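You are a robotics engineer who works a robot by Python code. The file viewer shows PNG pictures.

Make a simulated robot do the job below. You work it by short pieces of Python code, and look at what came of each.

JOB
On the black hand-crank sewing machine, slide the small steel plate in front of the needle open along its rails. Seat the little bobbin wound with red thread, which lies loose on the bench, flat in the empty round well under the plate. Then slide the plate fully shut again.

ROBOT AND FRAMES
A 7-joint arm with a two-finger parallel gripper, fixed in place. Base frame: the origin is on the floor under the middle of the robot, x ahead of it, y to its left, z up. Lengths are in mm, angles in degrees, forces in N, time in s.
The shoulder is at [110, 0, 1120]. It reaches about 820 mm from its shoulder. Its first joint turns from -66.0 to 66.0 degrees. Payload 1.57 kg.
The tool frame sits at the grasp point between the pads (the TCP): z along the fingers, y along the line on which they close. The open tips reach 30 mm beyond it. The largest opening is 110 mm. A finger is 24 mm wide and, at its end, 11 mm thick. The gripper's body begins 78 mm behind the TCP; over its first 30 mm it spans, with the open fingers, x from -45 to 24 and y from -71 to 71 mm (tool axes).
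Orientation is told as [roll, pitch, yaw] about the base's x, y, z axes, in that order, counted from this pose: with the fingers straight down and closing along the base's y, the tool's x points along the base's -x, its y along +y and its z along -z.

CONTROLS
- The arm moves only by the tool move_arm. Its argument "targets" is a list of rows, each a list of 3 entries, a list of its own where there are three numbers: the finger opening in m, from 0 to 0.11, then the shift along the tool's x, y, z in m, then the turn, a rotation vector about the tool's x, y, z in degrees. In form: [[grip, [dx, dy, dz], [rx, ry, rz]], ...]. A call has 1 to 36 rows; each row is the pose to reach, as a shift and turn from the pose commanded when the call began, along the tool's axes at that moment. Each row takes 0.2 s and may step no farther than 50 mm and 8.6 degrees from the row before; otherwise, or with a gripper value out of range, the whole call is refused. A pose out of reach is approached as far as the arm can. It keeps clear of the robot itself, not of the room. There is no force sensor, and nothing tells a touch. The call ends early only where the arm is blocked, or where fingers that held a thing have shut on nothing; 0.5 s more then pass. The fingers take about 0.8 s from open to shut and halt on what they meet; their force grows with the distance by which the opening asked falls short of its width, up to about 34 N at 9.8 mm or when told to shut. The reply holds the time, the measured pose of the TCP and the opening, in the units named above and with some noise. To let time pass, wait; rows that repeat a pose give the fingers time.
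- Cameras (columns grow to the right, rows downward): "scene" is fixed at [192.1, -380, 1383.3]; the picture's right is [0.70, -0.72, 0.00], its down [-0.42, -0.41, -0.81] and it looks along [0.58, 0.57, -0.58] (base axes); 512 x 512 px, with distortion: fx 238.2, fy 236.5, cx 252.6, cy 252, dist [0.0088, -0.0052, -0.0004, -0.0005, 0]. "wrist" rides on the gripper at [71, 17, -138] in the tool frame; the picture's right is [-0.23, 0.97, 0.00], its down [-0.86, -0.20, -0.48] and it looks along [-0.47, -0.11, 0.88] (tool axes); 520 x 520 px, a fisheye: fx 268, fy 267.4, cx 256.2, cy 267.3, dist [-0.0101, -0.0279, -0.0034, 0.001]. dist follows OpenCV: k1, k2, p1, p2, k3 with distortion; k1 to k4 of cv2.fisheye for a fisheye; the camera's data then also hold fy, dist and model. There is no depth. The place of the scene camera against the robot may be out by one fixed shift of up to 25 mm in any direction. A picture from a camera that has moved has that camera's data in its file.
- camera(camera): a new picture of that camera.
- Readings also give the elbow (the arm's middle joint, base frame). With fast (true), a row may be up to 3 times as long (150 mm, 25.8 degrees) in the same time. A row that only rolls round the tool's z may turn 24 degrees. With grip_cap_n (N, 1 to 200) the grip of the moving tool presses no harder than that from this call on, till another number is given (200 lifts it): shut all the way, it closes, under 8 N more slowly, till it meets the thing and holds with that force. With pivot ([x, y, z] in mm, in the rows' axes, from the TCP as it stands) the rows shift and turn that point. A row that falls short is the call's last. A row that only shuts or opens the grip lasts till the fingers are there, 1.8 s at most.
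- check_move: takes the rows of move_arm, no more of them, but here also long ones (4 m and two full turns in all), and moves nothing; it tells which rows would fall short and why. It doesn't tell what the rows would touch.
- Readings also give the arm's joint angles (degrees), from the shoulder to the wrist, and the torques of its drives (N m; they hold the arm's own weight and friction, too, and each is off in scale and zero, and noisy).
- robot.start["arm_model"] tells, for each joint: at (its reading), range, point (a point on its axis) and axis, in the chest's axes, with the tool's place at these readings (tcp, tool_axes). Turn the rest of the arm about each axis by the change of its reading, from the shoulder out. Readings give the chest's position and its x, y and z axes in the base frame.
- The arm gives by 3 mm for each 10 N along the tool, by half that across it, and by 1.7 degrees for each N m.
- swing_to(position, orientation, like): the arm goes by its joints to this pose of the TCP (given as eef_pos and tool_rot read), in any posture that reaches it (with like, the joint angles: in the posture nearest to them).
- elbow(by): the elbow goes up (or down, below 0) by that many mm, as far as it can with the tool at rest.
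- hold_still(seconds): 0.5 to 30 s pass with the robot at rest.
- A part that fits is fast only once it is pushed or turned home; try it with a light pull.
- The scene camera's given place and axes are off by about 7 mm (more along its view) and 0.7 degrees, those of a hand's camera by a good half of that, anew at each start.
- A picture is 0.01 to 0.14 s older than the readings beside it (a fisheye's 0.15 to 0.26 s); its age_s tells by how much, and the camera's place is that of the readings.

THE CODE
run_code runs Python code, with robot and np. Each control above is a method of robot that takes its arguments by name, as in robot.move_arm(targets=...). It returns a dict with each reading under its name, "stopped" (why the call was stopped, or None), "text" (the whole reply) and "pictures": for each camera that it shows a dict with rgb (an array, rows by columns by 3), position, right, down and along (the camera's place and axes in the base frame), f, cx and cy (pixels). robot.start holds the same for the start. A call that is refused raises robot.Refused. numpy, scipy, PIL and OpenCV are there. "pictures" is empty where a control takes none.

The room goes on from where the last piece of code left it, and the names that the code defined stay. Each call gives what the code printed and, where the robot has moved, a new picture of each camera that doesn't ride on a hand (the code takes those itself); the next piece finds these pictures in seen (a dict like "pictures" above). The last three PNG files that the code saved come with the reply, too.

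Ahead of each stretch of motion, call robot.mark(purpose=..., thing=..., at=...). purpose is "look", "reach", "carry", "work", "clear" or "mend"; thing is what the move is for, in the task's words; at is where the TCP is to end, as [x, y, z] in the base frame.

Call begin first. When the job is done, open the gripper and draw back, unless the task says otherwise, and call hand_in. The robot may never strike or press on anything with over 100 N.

Request:
begin()

```text
The code runs in /workdir/runs/start0.
time_s: 0.0
eef_pos: [435.0, 74.0, 1167.2]
tool_rot: [0.0, 0.1, 0.0]
finger_gap: 110.1
joint angles: [-17.9, 10.6, 3.6, 95.7, -0.7, 73.7, 21.7]
joint torques: [0.24, -6.13, -0.24, -3.58, -0.58, 0.09, 0.04]
elbow: [193.8, 29.2, 1443.7]
chest position: [109.7, -0.4, 1119.6]
chest axes: [[1.0, 0.0, 0.0], [0.0, 1.0, 0.0], [0.0, 0.0, 1.0]]
at 0 s; pictures: scene
```

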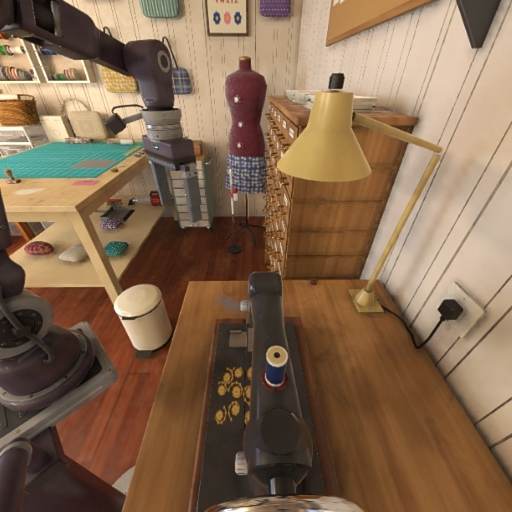

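```python
from PIL import Image
import cv2, json
print({k:v for k,v in robot.start.items() if k not in ('pictures',)})
sc=robot.camera(camera='scene')['pictures']['scene']
wr=robot.camera(camera='wrist')['pictures']['wrist']
for p in (sc,wr):
    print({k:v for k,v in p.items() if k!='rgb'})
Image.fromarray(sc['rgb']).resize((1280,1280),Image.LANCZOS).save('sc0.png')
Image.fromarray(wr['rgb']).resize((1300,1300),Image.LANCZOS).save('wr0.png')
```

```text
{'stopped': None, 'text': 'time_s: 0.0\neef_pos: [435.0, 74.0, 1167.2]\ntool_rot: [0.0, 0.1, 0.0]\nfinger_gap: 110.1\njoint angles: [-17.9, 10.6, 3.6, 95.7, -0.7, 73.7, 21.7]\njoint torques: [0.24, -6.13, -0.24, -3.58, -0.58, 0.09, 0.04]\nelbow: [193.8, 29.2, 1443.7]\nchest position: [109.7, -0.4, 1119.6]\nchest axes: [[1.0, 0.0, 0.0], [0.0, 1.0, 0.0], [0.0, 0.0, 1.0]]', 'time_s': 0.0, 'eef_pos': [435.0, 74.0, 1167.2], 'tool_rot': [0.0, 0.1, 0.0], 'finger_gap': 110.1, 'joint angles': [-17.9, 10.6, 3.6, 95.7, -0.7, 73.7, 21.7], 'joint torques': [0.24, -6.13, -0.24, -3.58, -0.58, 0.09, 0.04], 'elbow': [193.8, 29.2, 1443.7], 'chest position': [109.7, -0.4, 1119.6], 'chest axes': [[1.0, 0.0, 0.0], [0.0, 1.0, 0.0], [0.0, 0.0, 1.0]], 'arm_model': {'at': [-17.91, 10.58, 3.64, 95.73, -0.69, 73.71, 21.69], 'range': [[-64.0, 64.0], [-84.0, 118.0], [-147.0, 147.0], [2.0, 147.0], [-164.0, 164.0], [-115.0, 115.0], [-172.0, 172.0]], 'point': [[0.0, 0.0, -114.0], [0.0, 0.0, 0.0], [17.6, 5.7, 99.2], [83.4, 28.7, 325.7], [160.0, 58.9, 329.7], [324.9, 74.5, 283.3], [324.9, 74.5, 219.3]], 'axis': [[0.0, 0.0, -1.0], [-0.3075, 0.9516, 0.0], [0.1747, 0.0564, 0.983], [-0.3663, 0.9304, 0.0117], [0.892, 0.3547, -0.2804], [-0.3695, 0.9292, 0.0], [0.0001, 0.0001, -1.0]], 'slides': [False, False, False, False, False, False, False], 'tcp': [325.0,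 74.5, 46.3], 'tool_axes': [[-1.0, 0.0001, -0.0001], [0.0001, 1.0, 0.0001], [0.0001, 0.0001, -1.0]]}}
{'position': array([ 192.1, -380. , 1383.3]), 'right': array([ 0.6977, -0.7163,  0.    ]), 'down': array([-0.4187, -0.4079, -0.8114]), 'along': array([ 0.5812,  0.5661, -0.5845]), 'f': 238.2, 'cx': 252.6, 'cy': 252.0, 'fy': 236.5, 'dist': array([ 0.0088, -0.0052, -0.0004, -0.0005,  0.    ]), 'model': 'radial', 'age_s': 0.116}
{'position': array([ 364.5,   91.3, 1305.9]), 'right': array([2.267e-01, 9.739e-01, 2.000e-04]), 'down': array([ 0.8552, -0.1991,  0.4786]), 'along': array([ 0.4662, -0.1083, -0.878 ]), 'f': 268.0, 'cx': 256.2, 'cy': 267.3, 'fy': 267.4, 'dist': array([-0.0101, -0.0279, -0.0034,  0.001 ]), 'model': 'fisheye', 'age_s': 0.157}
at 0 s; pictures: sc0.png, wr0.png
```

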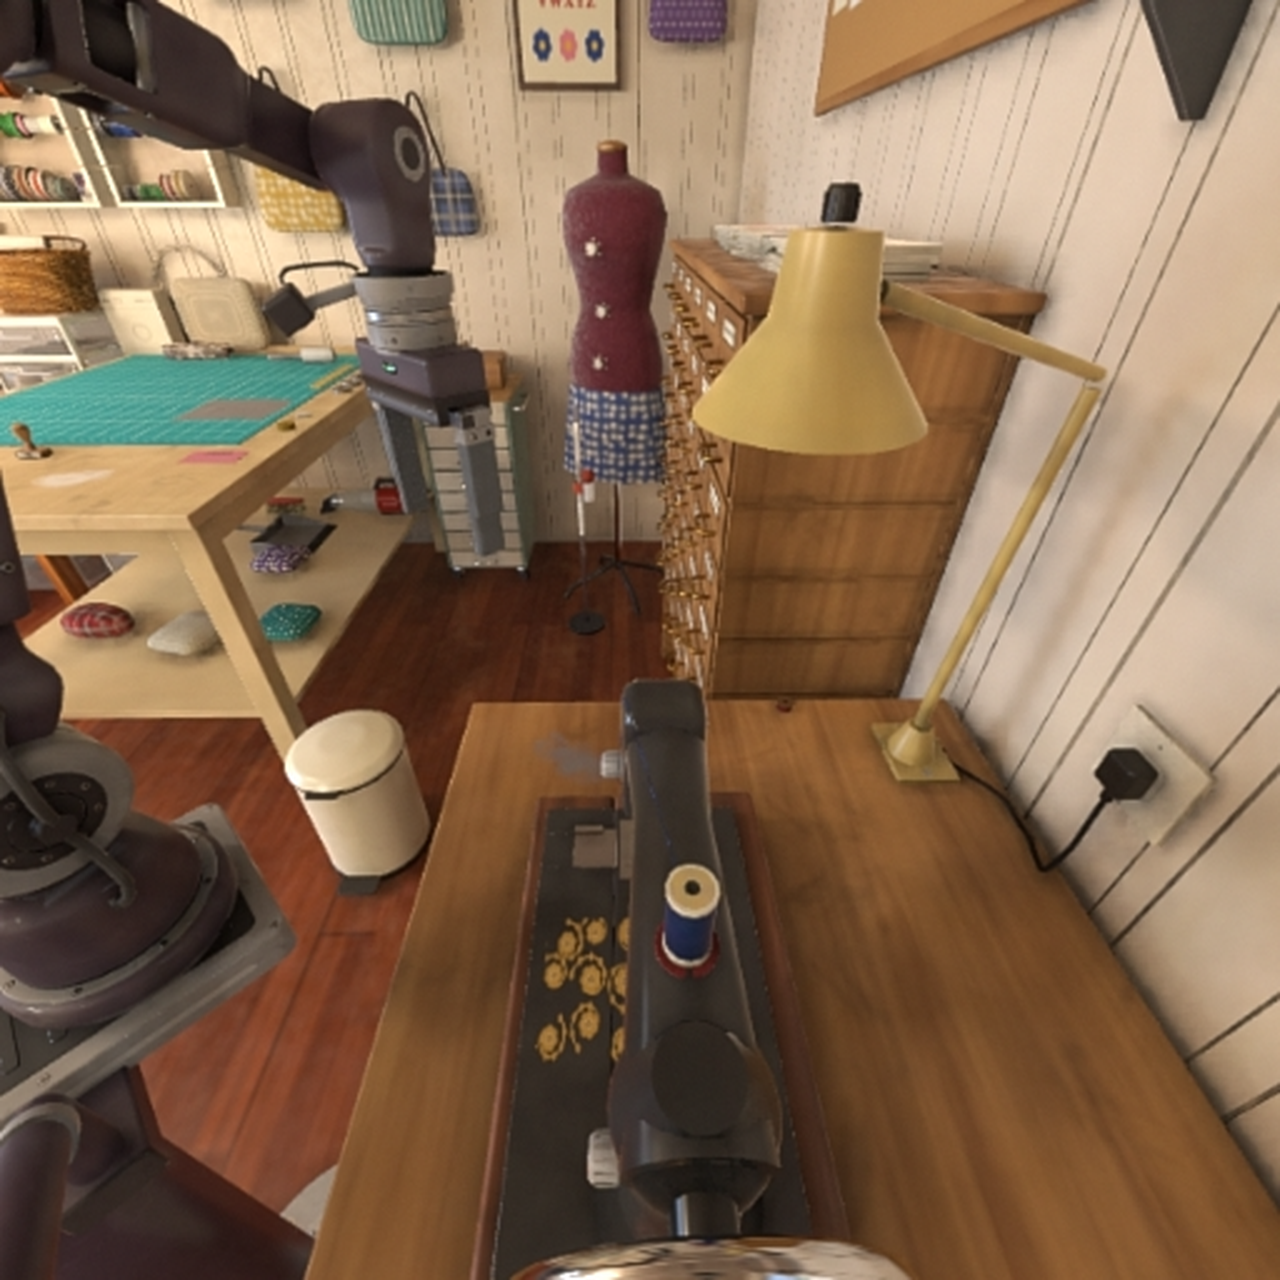

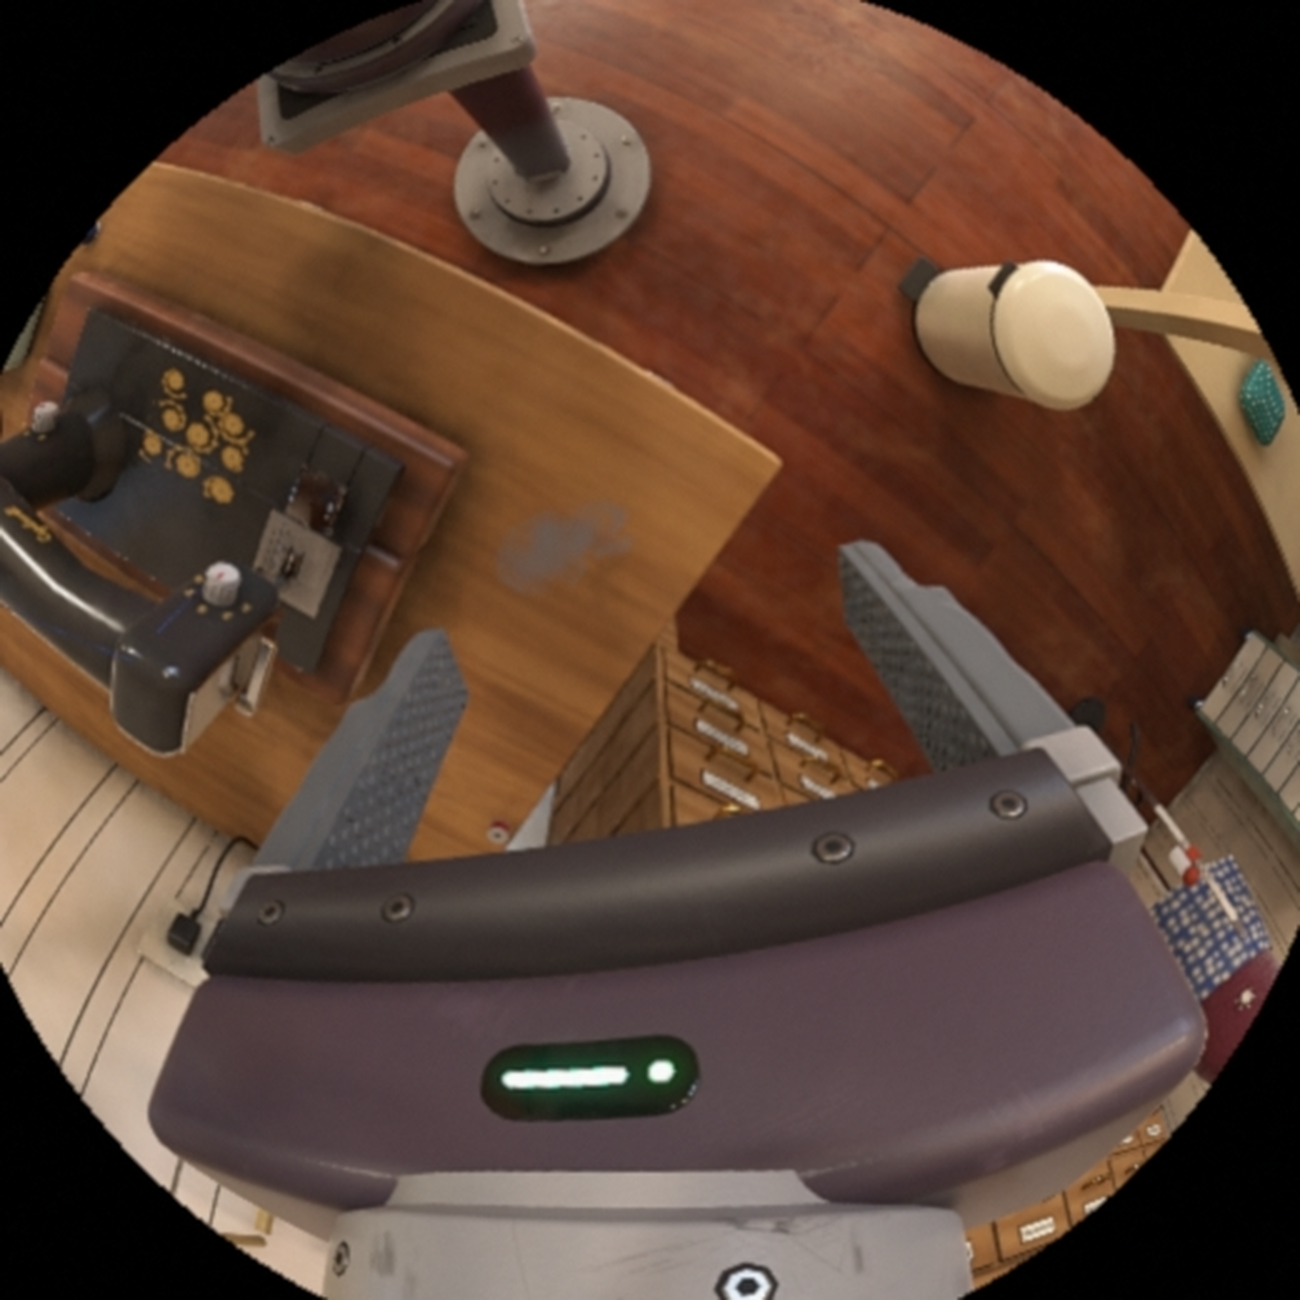

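```python
from scipy.spatial.transform import Rotation as Rot
from scipy.optimize import least_squares
from PIL import ImageDraw
np.set_printoptions(precision=2,suppress=True)
def KD(p):
    K=np.array([[p['f'],0,p['cx']],[0,p['fy'],p['cy']],[0,0,1.]])
    return K,np.array(p['dist'],float)
def Rc(p):
    return np.stack([p['right'],p['down'],p['along']],1)
def ray(p,u,v):
    K,D=KD(p)
    pt=np.array([[[u,v]]],float)
    if p['model']=='fisheye':
        x,y=cv2.fisheye.undistortPoints(pt,K,D)[0,0]
    else:
        x,y=cv2.undistortPoints(pt,K,D)[0,0]
    d=Rc(p)@np.array([x,y,1.]); return np.array(p['position'],float),d/np.linalg.norm(d)
def proj(p,P):
    K,D=KD(p)
    P=np.atleast_2d(np.array(P,float))
    c=(P-p['position'])@Rc(p)
    if p['model']=='fisheye':
        r=np.hypot(c[:,0],c[:,1]); th=np.arctan2(r,c[:,2])
        td=th*(1+D[0]*th**2+D[1]*th**4+D[2]*th**6+D[3]*th**8)
        s=td/np.maximum(r,1e-9)
        return np.stack([K[0,0]*c[:,0]*s+K[0,2],K[1,1]*c[:,1]*s+K[1,2]],1)
    return cv2.projectPoints(c.reshape(-1,1,3),np.zeros(3),np.zeros(3),K,D)[0].reshape(-1,2)
def onz(p,u,v,z):
    o,d=ray(p,u,v); return o+d*(z-o[2])/d[2]
def tri(obs):
    A=np.zeros((3,3));b=np.zeros(3);rs=[]
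    for p,u,v in obs:
        o,d=ray(p,u,v);M=np.eye(3)-np.outer(d,d);A+=M;b+=M@o;rs.append((o,M))
    X=np.linalg.solve(A,b)
    return X,np.array([np.linalg.norm(M@(X-o)) for o,M in rs])
def crop(p,x0,y0,x1,y1,name,s=None,gain=1.0,marks=None,grid=10,gamma=1.0):
    a=p['rgb'][y0:y1,x0:x1].astype(float)
    a=np.clip(255*(a/255*gain)**gamma,0,255).astype(np.uint8)
    if s is None: s=max(1,int(1100/max(x1-x0,y1-y0)))
    im=Image.fromarray(a).resize(((x1-x0)*s,(y1-y0)*s),Image.BICUBIC)
    d=ImageDraw.Draw(im)
    for x in range(-(-x0//grid)*grid,x1,grid):
        X=(x-x0+.5)*s; d.line([(X,0),(X,8)],fill=(0,255,255)); d.text((X+2,8),str(x),fill=(0,255,255))
    for y in range(-(-y0//grid)*grid,y1,grid):
        Y=(y-y0+.5)*s; d.line([(0,Y),(8,Y)],fill=(0,255,255)); d.text((10,Y-4),str(y),fill=(0,255,255))
    if marks is not None:
        for u,v in marks:
            X=(u-x0+.5)*s;Y=(v-y0+.5)*s; d.ellipse([X-2,Y-2,X+2,Y+2],fill=(0,255,0))
    im.save(name); print(name,'origin',x0,y0,'scale',s)
def snap(cam,n=4):
    ps=[robot.camera(camera=cam)['pictures'][cam] for i in range(n)]
    p=dict(ps[-1]); p['rgb']=np.mean([q['rgb'].astype(float) for q in ps],0).round().astype(np.uint8)
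    for k in ('position','right','down','along'): p[k]=np.mean([q[k] for q in ps],0)
    return p
sc0=snap('scene');wr0=snap('wrist')
crop(sc0,200,260,340,380,'a.png')
crop(wr0,40,150,200,310,'b.png',gamma=.8)
crop(wr0,175,310,225,360,'c.png')
```

```text
a.png origin 200 260 scale 7
b.png origin 40 150 scale 6
c.png origin 175 310 scale 22
at 0 s; pictures: a.png, b.png, c.png
```

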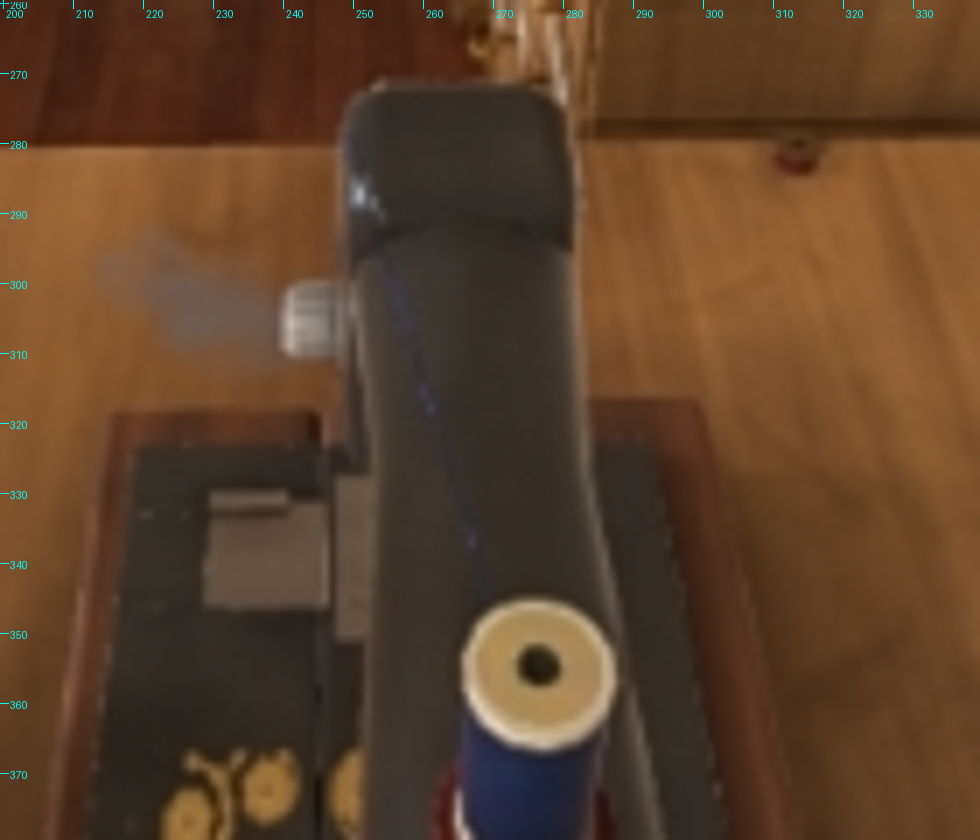

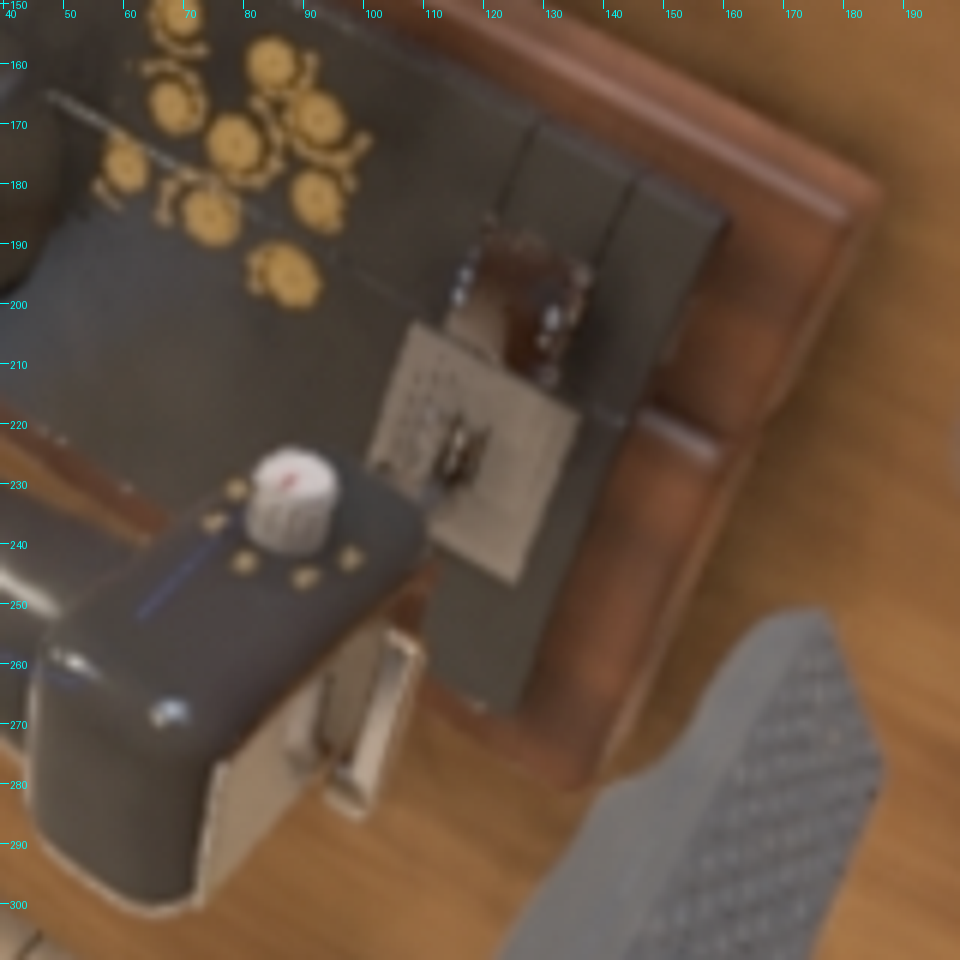

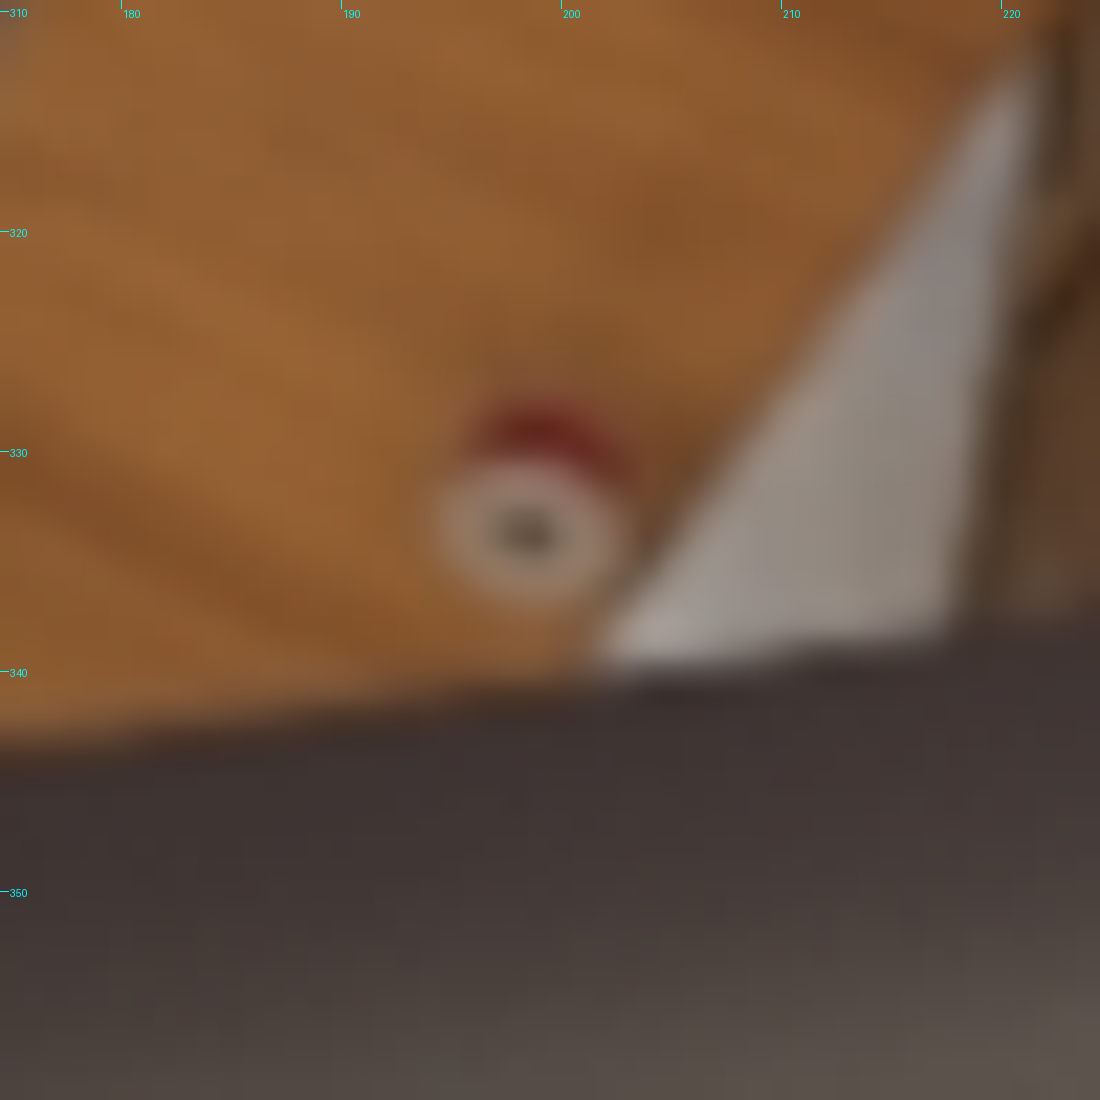

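```python
pairs={
'bobbin top':((313.5,280),(198.5,333.7)),
'bench corner':((188.3,281),(312,184.5)),
'base corner FL':((215.5,318.5),(186,181)),
'base corner BL':((299,316.7),(137,281)),
'bed FL':((218.5,323.5),(160.5,186)),
'bed BL':((292,322),(125,268.5)),
'needle plate FL':((247.5,327.6),(136,218.5)),
'needle plate FR':((247.3,351),(108.5,203)),
'slide FR':((228.5,346.3),(121.5,185.5)),
'flower1':((238,372),(92,182.5)),
'flower2':((226.5,377),(92.5,169)),
'knob':((240,305),(88.5,228.5)),
}
for k,(a,b) in pairs.items():
    print(k,*tri([(sc0,*a),(wr0,*b)]))
crop(wr0,0,50,100,150,'a.png')
crop(sc0,210,315,270,360,'b.png',gamma=.7)
crop(sc0,260,60,460,330,'c.png')
```

```text
bobbin top [ 731.03 -126.68  868.81] [1.54 1.54]
bench corner [462.09 166.86 855.29] [6. 6.]
base corner FL [409.12 -34.7  885.07] [0.65 0.65]
base corner BL [ 557.79 -189.67  896.14] [1.37 1.37]
bed FL [398.4  -68.54 908.65] [3.16 3.16]
bed BL [ 521.11 -192.71  910.92] [0.78 0.78]
needle plate FL [ 436.7  -128.23  911.87] [2.73 2.73]
needle plate FR [ 395.05 -170.    910.6 ] [2.97 2.97]
slide FR [ 374.74 -133.18  911.23] [3.72 3.72]
flower1 [ 349.81 -189.21  910.6 ] [2.73 2.73]
flower2 [ 327.85 -180.02  909.57] [2.94 2.94]
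knob [ 406.46 -139.84 1024.17] [2.91 2.91]
a.png origin 0 50 scale 11
b.png origin 210 315 scale 18
c.png origin 260 60 scale 4
at 0 s; pictures: a.png, b.png, c.png
```

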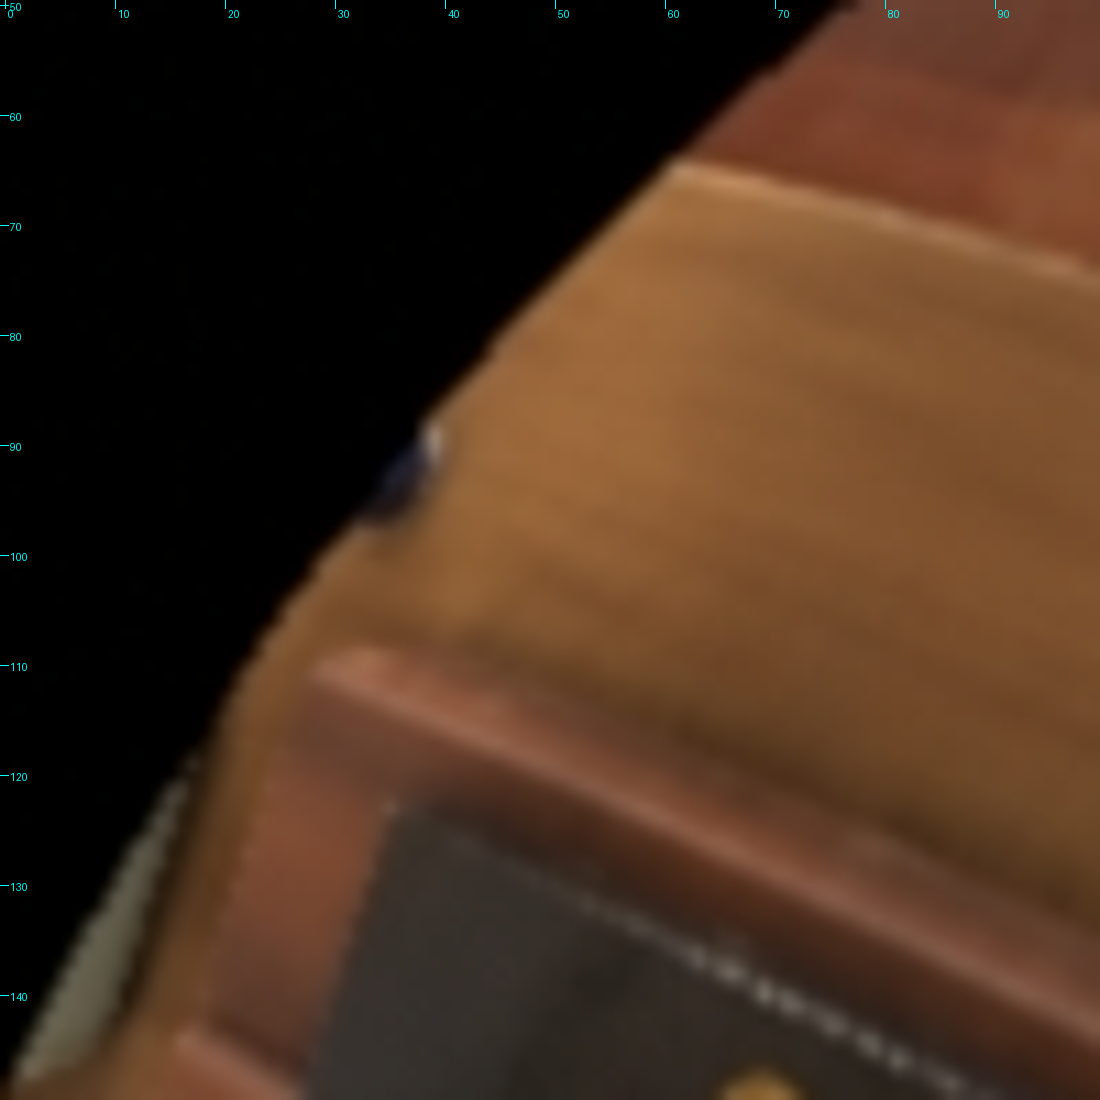

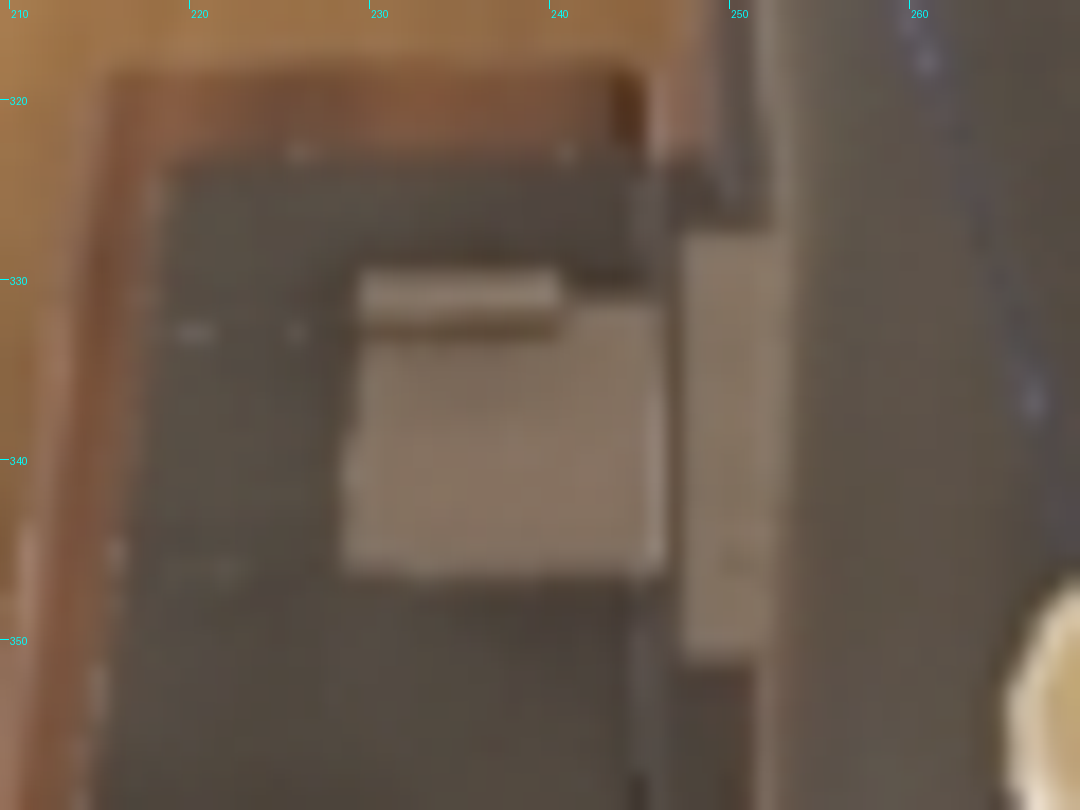

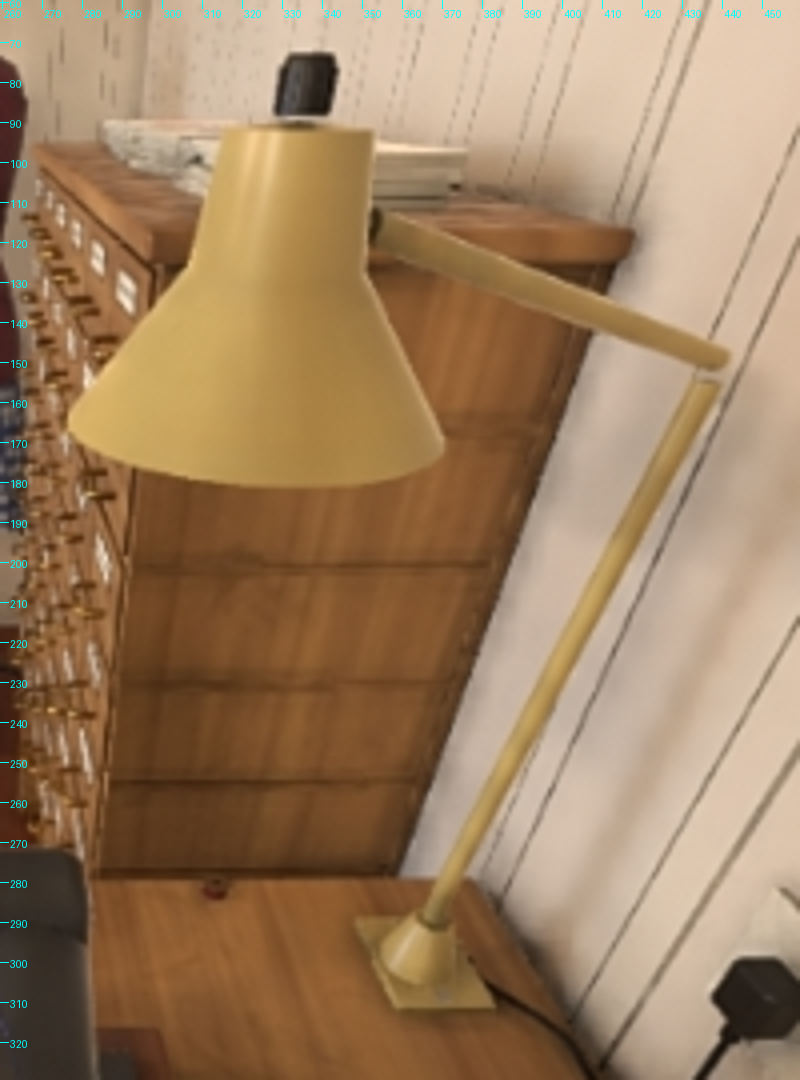

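```python
crop(wr0,40,440,150,520,'a.png')
crop(wr0,180,220,370,360,'b.png')
print(tri([(sc0,438,152),(wr0,106,494)]))
print('lamp base',onz(sc0,366,300,862), onz(sc0,368,290,900))
o,d=ray(sc0,323.5,167)
for t in range(300,800,50): print(t,o+d*t, 'shade dia',94/238*t*(d@sc0['along']))
print('cabinet',tri([(sc0,297,121),(wr0,263,258)]))
for uv in [(300,279.5),(375,279.3),(200,280.5),(247,280.3)]: print(onz(sc0,*uv,857))
```

```text
a.png origin 40 440 scale 10
b.png origin 180 220 scale 5
(array([ 793.29, -295.99, 1268.22]), array([2.69, 2.69]))
lamp base [ 768.41 -280.67  862.  ] [ 767.93 -275.91  900.  ]
300 [ 447.41 -244.16 1303.5 ] shade dia 107.39778251937031
350 [ 489.96 -221.52 1290.2 ] shade dia 125.29741293926536
400 [ 532.51 -198.88 1276.9 ] shade dia 143.19704335916043
450 [ 575.06 -176.25 1263.6 ] shade dia 161.0966737790555
500 [ 617.61 -153.61 1250.3 ] shade dia 178.99630419895053
550 [ 660.16 -130.97 1237.  ] shade dia 196.8959346188456
600 [ 702.71 -108.33 1223.71] shade dia 214.79556503874062
650 [ 745.26  -85.69 1210.41] shade dia 232.69519545863568
700 [ 787.81  -63.05 1197.11] shade dia 250.5948258785307
750 [ 830.36  -40.41 1183.81] shade dia 268.49445629842575
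cabinet (array([ 480.05,  -19.06, 1281.76]), array([139.79, 139.79]))
[712.58 -88.39 857.  ]
[ 883.61 -262.5   857.  ]
[482.79 140.73 857.  ]
[589.53  32.43 857.  ]
at 0 s; pictures: a.png, b.png
```

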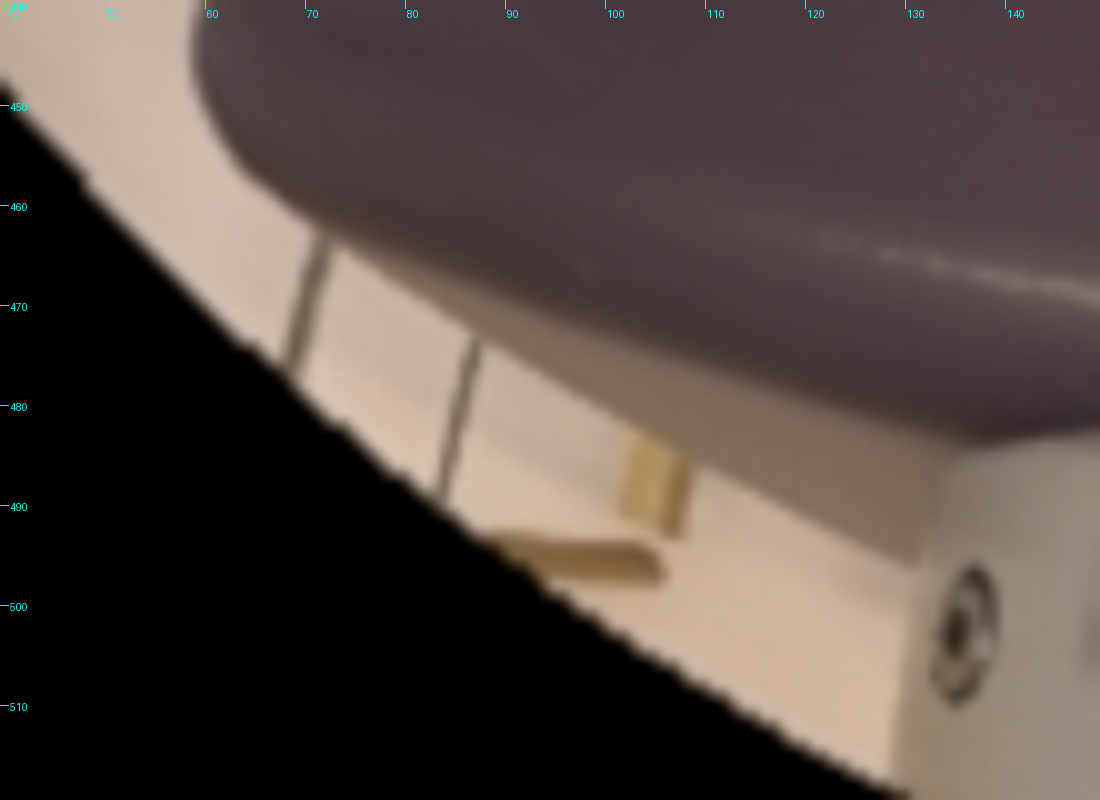

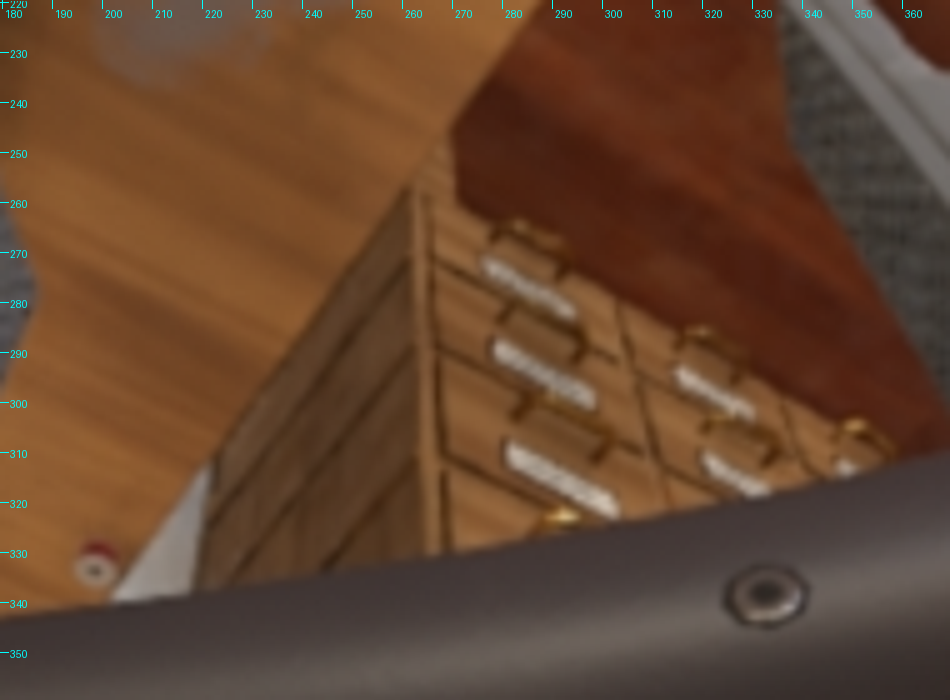

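```python
def plane(p,a,b):
    o,d1=ray(p,*a);_,d2=ray(p,*b);n=np.cross(d1,d2);return o,n/np.linalg.norm(n)
o1,n1=plane(wr0,(104,495.7),(91,494.7))
for uv in [(438,149.5),(354,116.5)]:
    o,d=ray(sc0,*uv);t=((o1-o)@n1)/(d@n1);print(o+d*t)
# cabinet vertical edge
o1,d1=ray(wr0,264,300);o2,d2=ray(sc0,288,220)
t=np.linalg.solve(np.stack([d1[:2],-d2[:2]],1),(o2-o1)[:2]);print('cab corner',o1+d1*t[0],o2+d2*t[1])
am=robot.start['arm_model'];CH=np.array([110,0,1120.])
def fk(q):
    R=np.eye(3);t=np.zeros(3);pts=[]
    for i in range(7):
        p=np.array(am['point'][i]);ax=np.array(am['axis'][i]);ax=ax/np.linalg.norm(ax)
        pts.append(R@p+t+CH)
        Ri=Rot.from_rotvec(ax*np.radians(q[i]-am['at'][i])).as_matrix()
        t=R@(p-Ri@p)+t;R=R@Ri
    return R@np.array(am['tcp'])+t+CH,R@np.array(am['tool_axes']).T,np.array(pts)
print(fk(robot.start['joint angles']))
for k,uv in {'FR':(228.5,346.4),'BR':(246.5,346.4),'BL':(246.3,331.2),'ribFLtop':(229.3,329.4),'ribBLtop':(240.6,329.4),'ribBRtop':(240.6,332),'ribBRbot':(240.5,333.5)}.items():
    print(k,onz(sc0,*uv,911))
```

```text
[ 771.36 -297.26 1279.21]
[ 537.89 -226.74 1345.75]
cab corner [766.45  18.78 736.24] [ 766.45   18.78 1015.56]
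(array([ 435.27,   74.26, 1166.32]), array([[-1.,  0.,  0.],
       [ 0.,  1., -0.],
       [-0., -0., -1.]]), array([[ 110.  ,    0.  , 1006.  ],
       [ 110.  ,    0.  , 1120.  ],
       [ 127.63,    5.71, 1219.19],
       [ 193.52,   28.7 , 1445.67],
       [ 270.15,   58.84, 1449.68],
       [ 435.07,   74.29, 1403.32],
       [ 435.1 ,   74.28, 1339.32]]))
FR [ 370.91 -132.54  911.  ]
BR [ 398.27 -160.68  911.  ]
BL [ 425.28 -132.58  911.  ]
ribFLtop [ 401.11 -100.66  911.  ]
ribBLtop [ 419.48 -119.54  911.  ]
ribBRtop [ 414.59 -124.7   911.  ]
ribBRbot [ 411.66 -127.47  911.  ]
at 0 s; pictures: none, as the robot has not moved
```

```python
R0=np.diag([-1.,1,-1])
def Rof(rpy): return Rot.from_euler('xyz',rpy,degrees=True).as_matrix()@R0
def rpyof(R): return Rot.from_matrix(R@R0.T).as_euler('xyz',degrees=True)
T0=np.array([435.,74.4,1166.7]);Rt=Rof([0,0,0])
pts=[T0+Rt@np.array([x,y,z]) for x in(-12,0,12) for y in(-55,55) for z in(30,20,10,0,-30)]+[T0+Rt@np.array([x,y,30]) for x in(-12,12) for y in(-66,66)]
crop(sc0,135,130,225,235,'a.png',marks=proj(sc0,pts),gamma=.7)
crop(wr0,90,235,210,360,'b.png',marks=proj(wr0,pts),gamma=.8)
crop(wr0,320,200,440,320,'c.png',marks=proj(wr0,pts),gamma=.8)
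```

```text
a.png origin 135 130 scale 10
b.png origin 90 235 scale 8
c.png origin 320 200 scale 9
at 0 s; pictures: a.png, b.png, c.png
```

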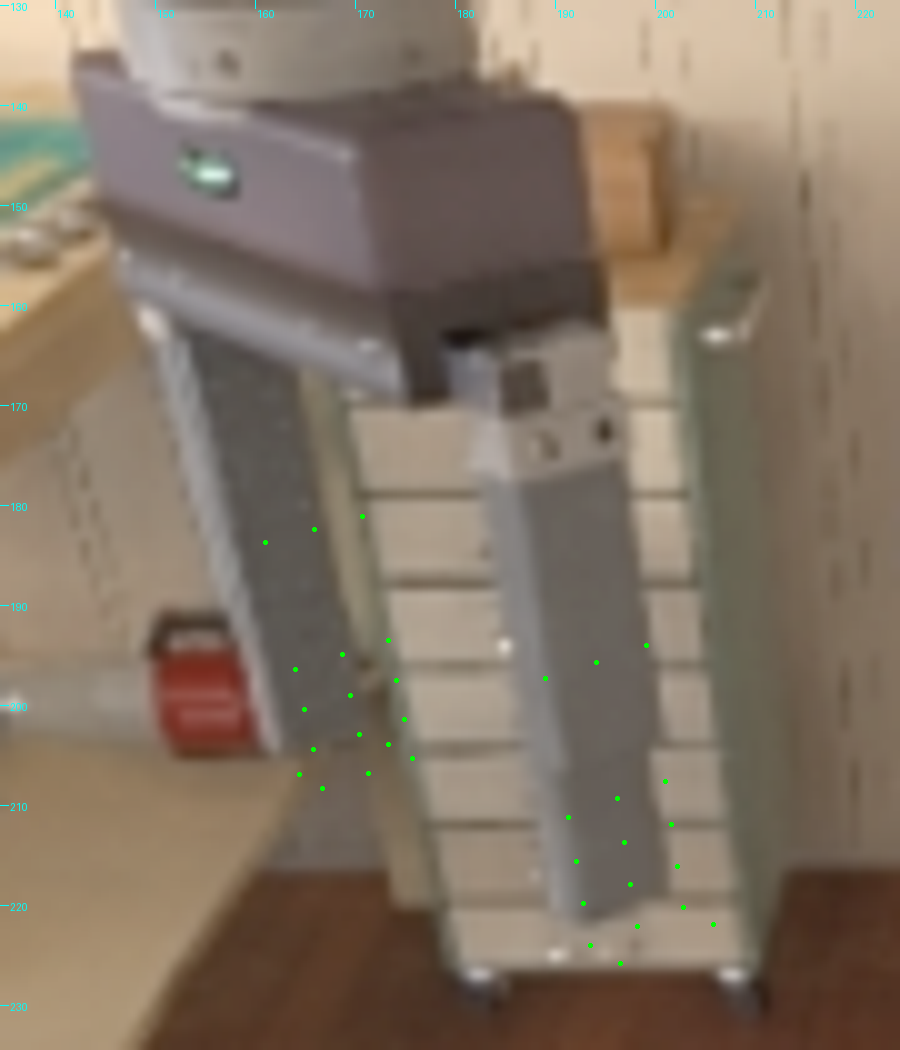

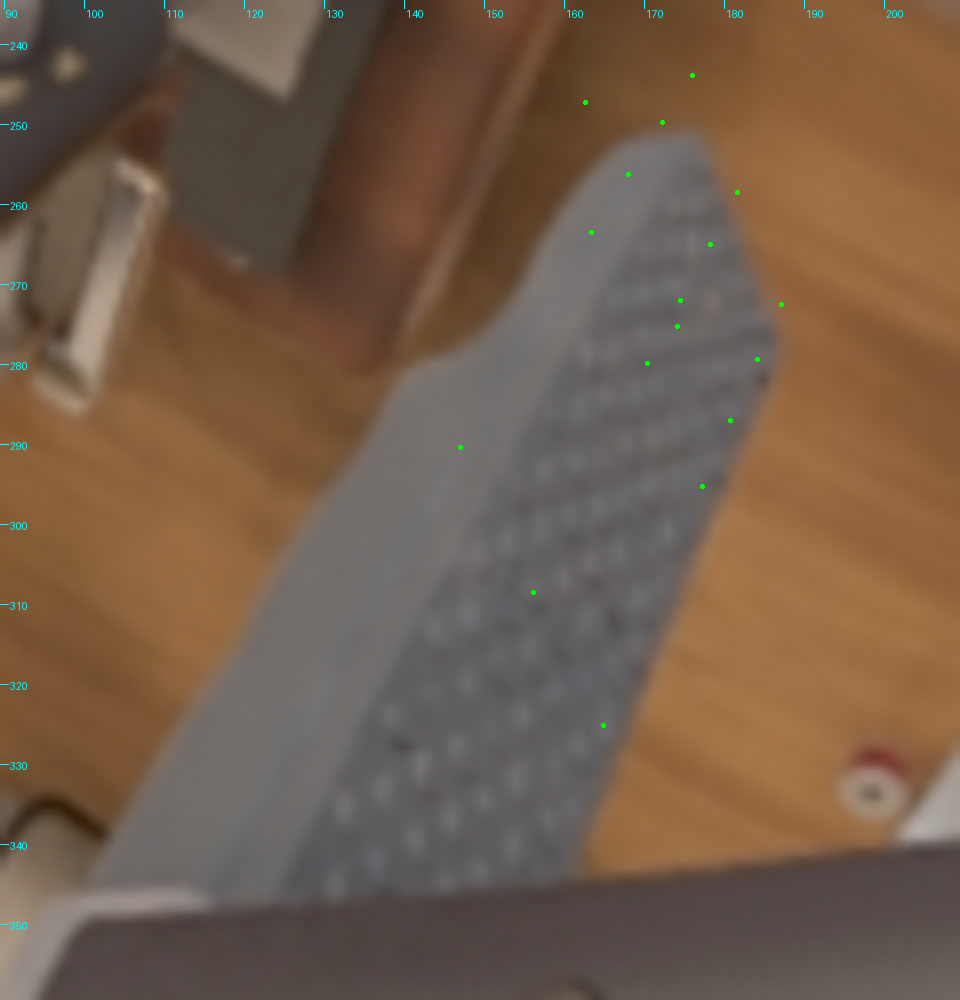

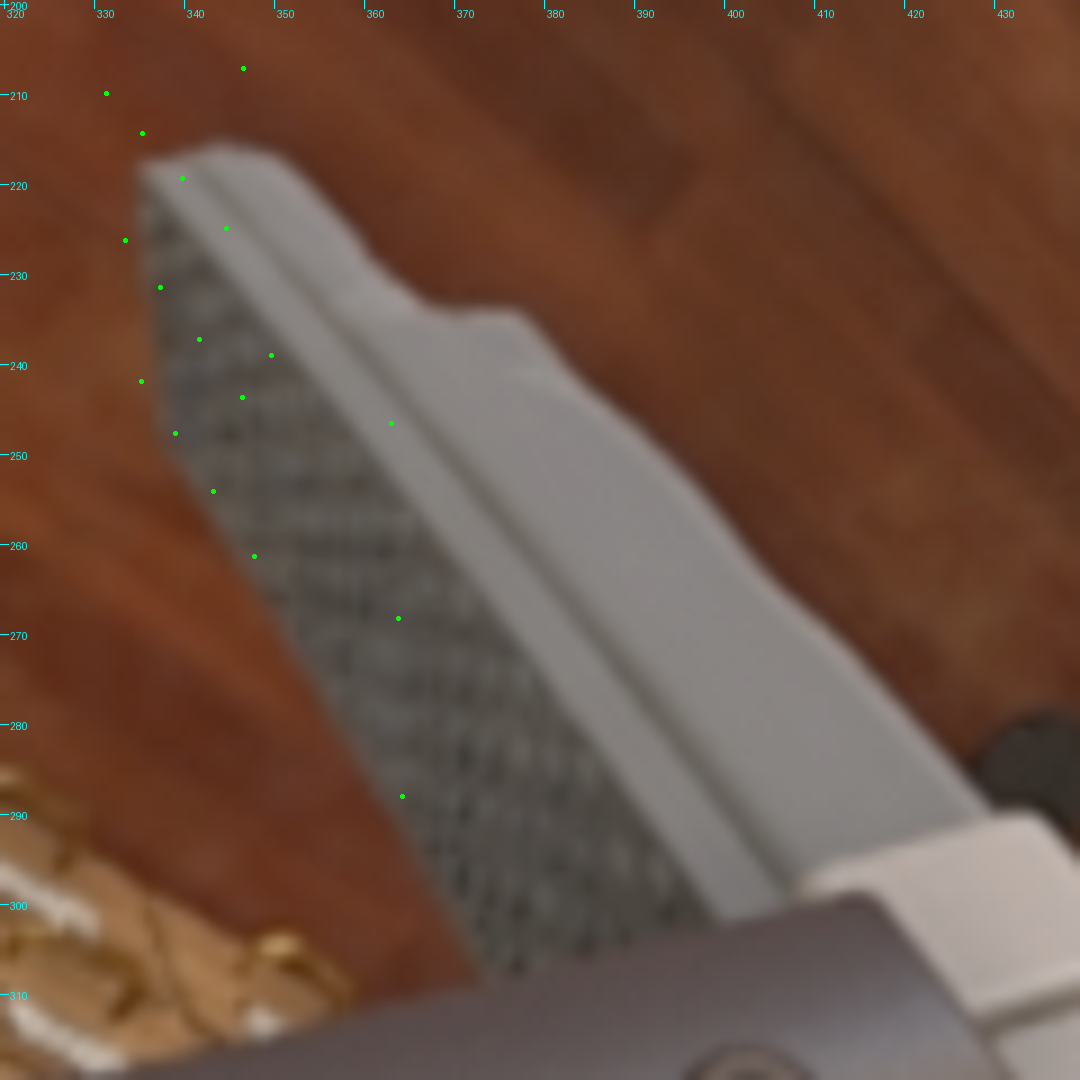

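```python
Tc=np.array([435.,74.5,1166.3]);Rcmd=R0.copy();gcmd=110.
O=np.array([398.,-132.,910.]);yawM=-45.7
def axes():
    c,s=np.cos(np.radians(yawM)),np.sin(np.radians(yawM));return np.array([[c,-s,0],[s,c,0],[0,0,1.]])
def M2B(m): return O+np.array(m,float)@axes().T
def B2M(P): return (np.array(P,float)-O)@axes()
def Rhand(psi,th):
    # lean th toward direction cos(psi)*(-a)+sin(psi)*b
    return Rot.from_euler('z',yawM-psi,degrees=True).as_matrix()@Rot.from_euler('y',-th,degrees=True).as_matrix()@R0
def rows_for(poses):
    return [[float(g)/1000,(Rcmd.T@(T-Tc)/1000).tolist(),Rot.from_matrix(Rcmd.T@R).as_rotvec(degrees=True).tolist()] for T,R,g in poses]
def ease(n):
    t=np.arange(1,n+1)/n; return 0.35*t+0.65*(0.5-0.5*np.cos(np.pi*t))
def line(T,R,g,n,frm=None,pt=np.zeros(3)):
    Ta,Ra,ga=frm if frm is not None else (Tc,Rcmd,gcmd)
    rv=Rot.from_matrix(Ra.T@R).as_rotvec();Pa=Ta+Ra@pt;Pb=T+R@pt;out=[]
    for s in ease(n):
        Rs=Ra@Rot.from_rotvec(rv*s).as_matrix();out.append((Pa+(Pb-Pa)*s-Rs@pt,Rs,ga+(g-ga)*s))
    return out
def go(poses,**kw):
    global Tc,Rcmd,gcmd,last
    last=robot.move_arm(targets=rows_for(poses),**kw)
    Tc,Rcmd,gcmd=poses[-1]
    print(last['text'].split('chest')[0]);print('stopped',last['stopped'],'| cmd',Tc,rpyof(Rcmd))
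    return last
views=[]
def view(n=6):
    rs=[robot.camera(camera='wrist') for i in range(n)]
    ps=[r['pictures']['wrist'] for r in rs]
    p=dict(ps[-1]); p['rgb']=np.mean([q['rgb'].astype(float) for q in ps],0).round().astype(np.uint8)
    for k in ('position','right','down','along'): p[k]=np.mean([q[k] for q in ps],0)
    if 'eef_pos' in rs[0]:
        p['T']=np.mean([r['eef_pos'] for r in rs],0);p['R']=Rot.from_matrix([Rof(r['tool_rot']) for r in rs]).mean().as_matrix()
        p['gap']=np.mean([r['finger_gap'] for r in rs]);p['tq']=np.mean([r['joint torques'] for r in rs],0);p['q']=np.mean([r['joint angles'] for r in rs],0)
        print('view',len(views),p['T'],np.std([r['eef_pos'] for r in rs],0),rpyof(p['R']),p['gap'],'cam in tool',p['R'].T@(p['position']-p['T']))
    else: print(rs[0]['text'])
    views.append(p);return p
v0=view(10)
LC=np.array([12.,0,30])
def poseLC(m,psi,th,pt=LC):
    R=Rhand(psi,th);return M2B(m)-R@pt,R
for nm,m,psi,th in [('hover',(-35,16,55),0,15),('grip',(-19,16,1),0,20),('grip',(-22,16,1),0,17),('open',(-60,16,1),0,10),('open',(-60,16,1),0,13),('open',(-60,16,1),0,17),('well',(-5,0,1),30,30),('well',(-5,0,1),45,35)]:
    T,R=poseLC(m,psi,th)
    print(nm,th,T,rpyof(R),np.linalg.norm(T-R[:,2]*237-CH), robot.check_move(targets=rows_for([(T,R,20)]))['text'])
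```

```text
taken
hover 15 [387.68 -98.51 997.08] [ -0.  -15.  -45.7] 263.3806595956716 every row is in reach
grip 20 [ 396.89 -107.95  943.3 ] [  0.  -20.  -45.7] 240.07958265871193 every row is in reach
grip 17 [ 395.97 -107.02  943.2 ] [  0.  -17.  -45.7] 249.45147733608673 every row is in reach
open 10 [372.16 -82.61 942.63] [  0.  -10.  -45.7] 245.86408940968542 every row is in reach
open 13 [371.   -81.42 942.93] [  0.  -13.  -45.7] 234.18551125133942 every row is in reach
open 17 [369.44 -79.82 943.2 ] [  0.  -17.  -45.7] 218.94280752726715 every row is in reach
well 30 [ 393.37 -123.96  942.98] [  0.  -30.  -75.7] 255.82655227792014 every row is in reach
well 35 [ 394.6  -121.04  942.46] [  0.  -35.  -90.7] 287.12548900908024 every row is in reach
at 0 s; pictures: scene
```

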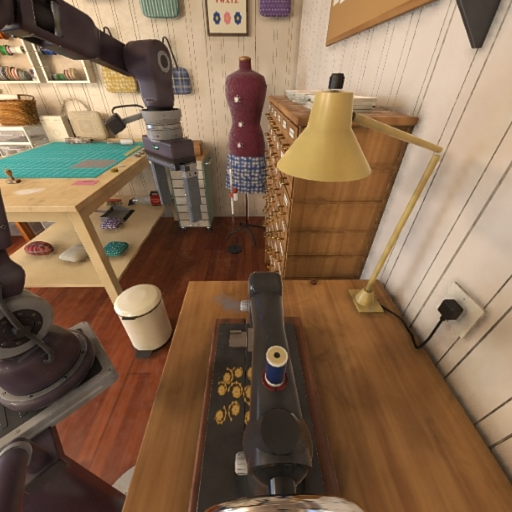

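```python
q=np.array(am['at']);q[3]=147
print(np.linalg.norm(fk(q)[2][5]-CH))
for i in range(3):
    p=robot.camera(camera='wrist')['pictures']['wrist'];print(p['position'],p['along']*100,p['rgb'].mean())
rng=np.array(am['range'])
def ik(T,R,q0):
    def f(q):
        t,r,_=fk(q);return np.r_[t-T,Rot.from_matrix(r@R.T).as_rotvec()*300,(q-q0)*0.02]
    s=least_squares(f,np.clip(q0,rng[:,0]+.1,rng[:,1]-.1),bounds=(rng[:,0],rng[:,1]));return s.x,np.linalg.norm(s.fun[:6])
q0=np.array(am['at'])
for nm,m,psi,th in [('hover',(-35,16,55),0,15),('grip',(-19,16,1),0,20),('open',(-60,16,1),0,13),('open',(-60,16,1),0,17),('open',(-60,16,1),0,20),('open',(-60,16,1),0,25),('well',(-5,0,1),0,30),('well',(-5,0,1),30,30)]:
    T,R=poseLC(m,psi,th)
    print(nm,th,*ik(T,R,q0), robot.check_move(targets=rows_for([(T,R,20)]))['text'])
```

```text
239.09654371865327
[ 364.5   91.3 1305.9] [ 46.62 -10.83 -87.8 ] 66.52153106508875
[ 364.5   91.3 1305.9] [ 46.62 -10.83 -87.8 ] 72.64580744575937
[ 364.5   91.3 1305.9] [ 46.62 -10.83 -87.8 ] 71.13213880670611
hover 15 [-25.71  20.19 -34.31 139.55   7.98  12.02  32.28] 0.01854715981303906 every row is in reach
grip 20 [-14.37  31.48 -20.96 142.29  22.7   -7.35  20.49] 0.01959501424471222 every row is in reach
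open 13 [-14.69  28.5  -18.84 143.97  21.24  -0.56  23.18] 0.01827181642210923 every row is in reach
open 17 [-18.72  29.22 -20.01 146.87  25.22  -6.79  22.41] 0.02006190970888841 every row is in reach
open 20 [-17.68  29.17 -17.17 147.    39.33 -10.69   9.63] 0.04337741269514555 every row is in reach
open 25 [ 15.56  29.58  24.21 147.    70.52 -32.57 -22.19] 0.7138671601544428 would fall short: row 1 (row 1: joint 4 at its end (1 is at the shoulder); short by 6.0 mm and 1.0 degrees; another posture of the arm reaches the last pose)
well 30 [  0.87  31.89  -1.44 147.    44.06 -28.65  -0.5 ] 0.10793394838927815 every row is in reach
well 30 [-38.24  46.75 -44.75 136.14  35.81   2.11  45.43] 0.014538133000725866 every row is in reach
at 0 s; pictures: scene
```

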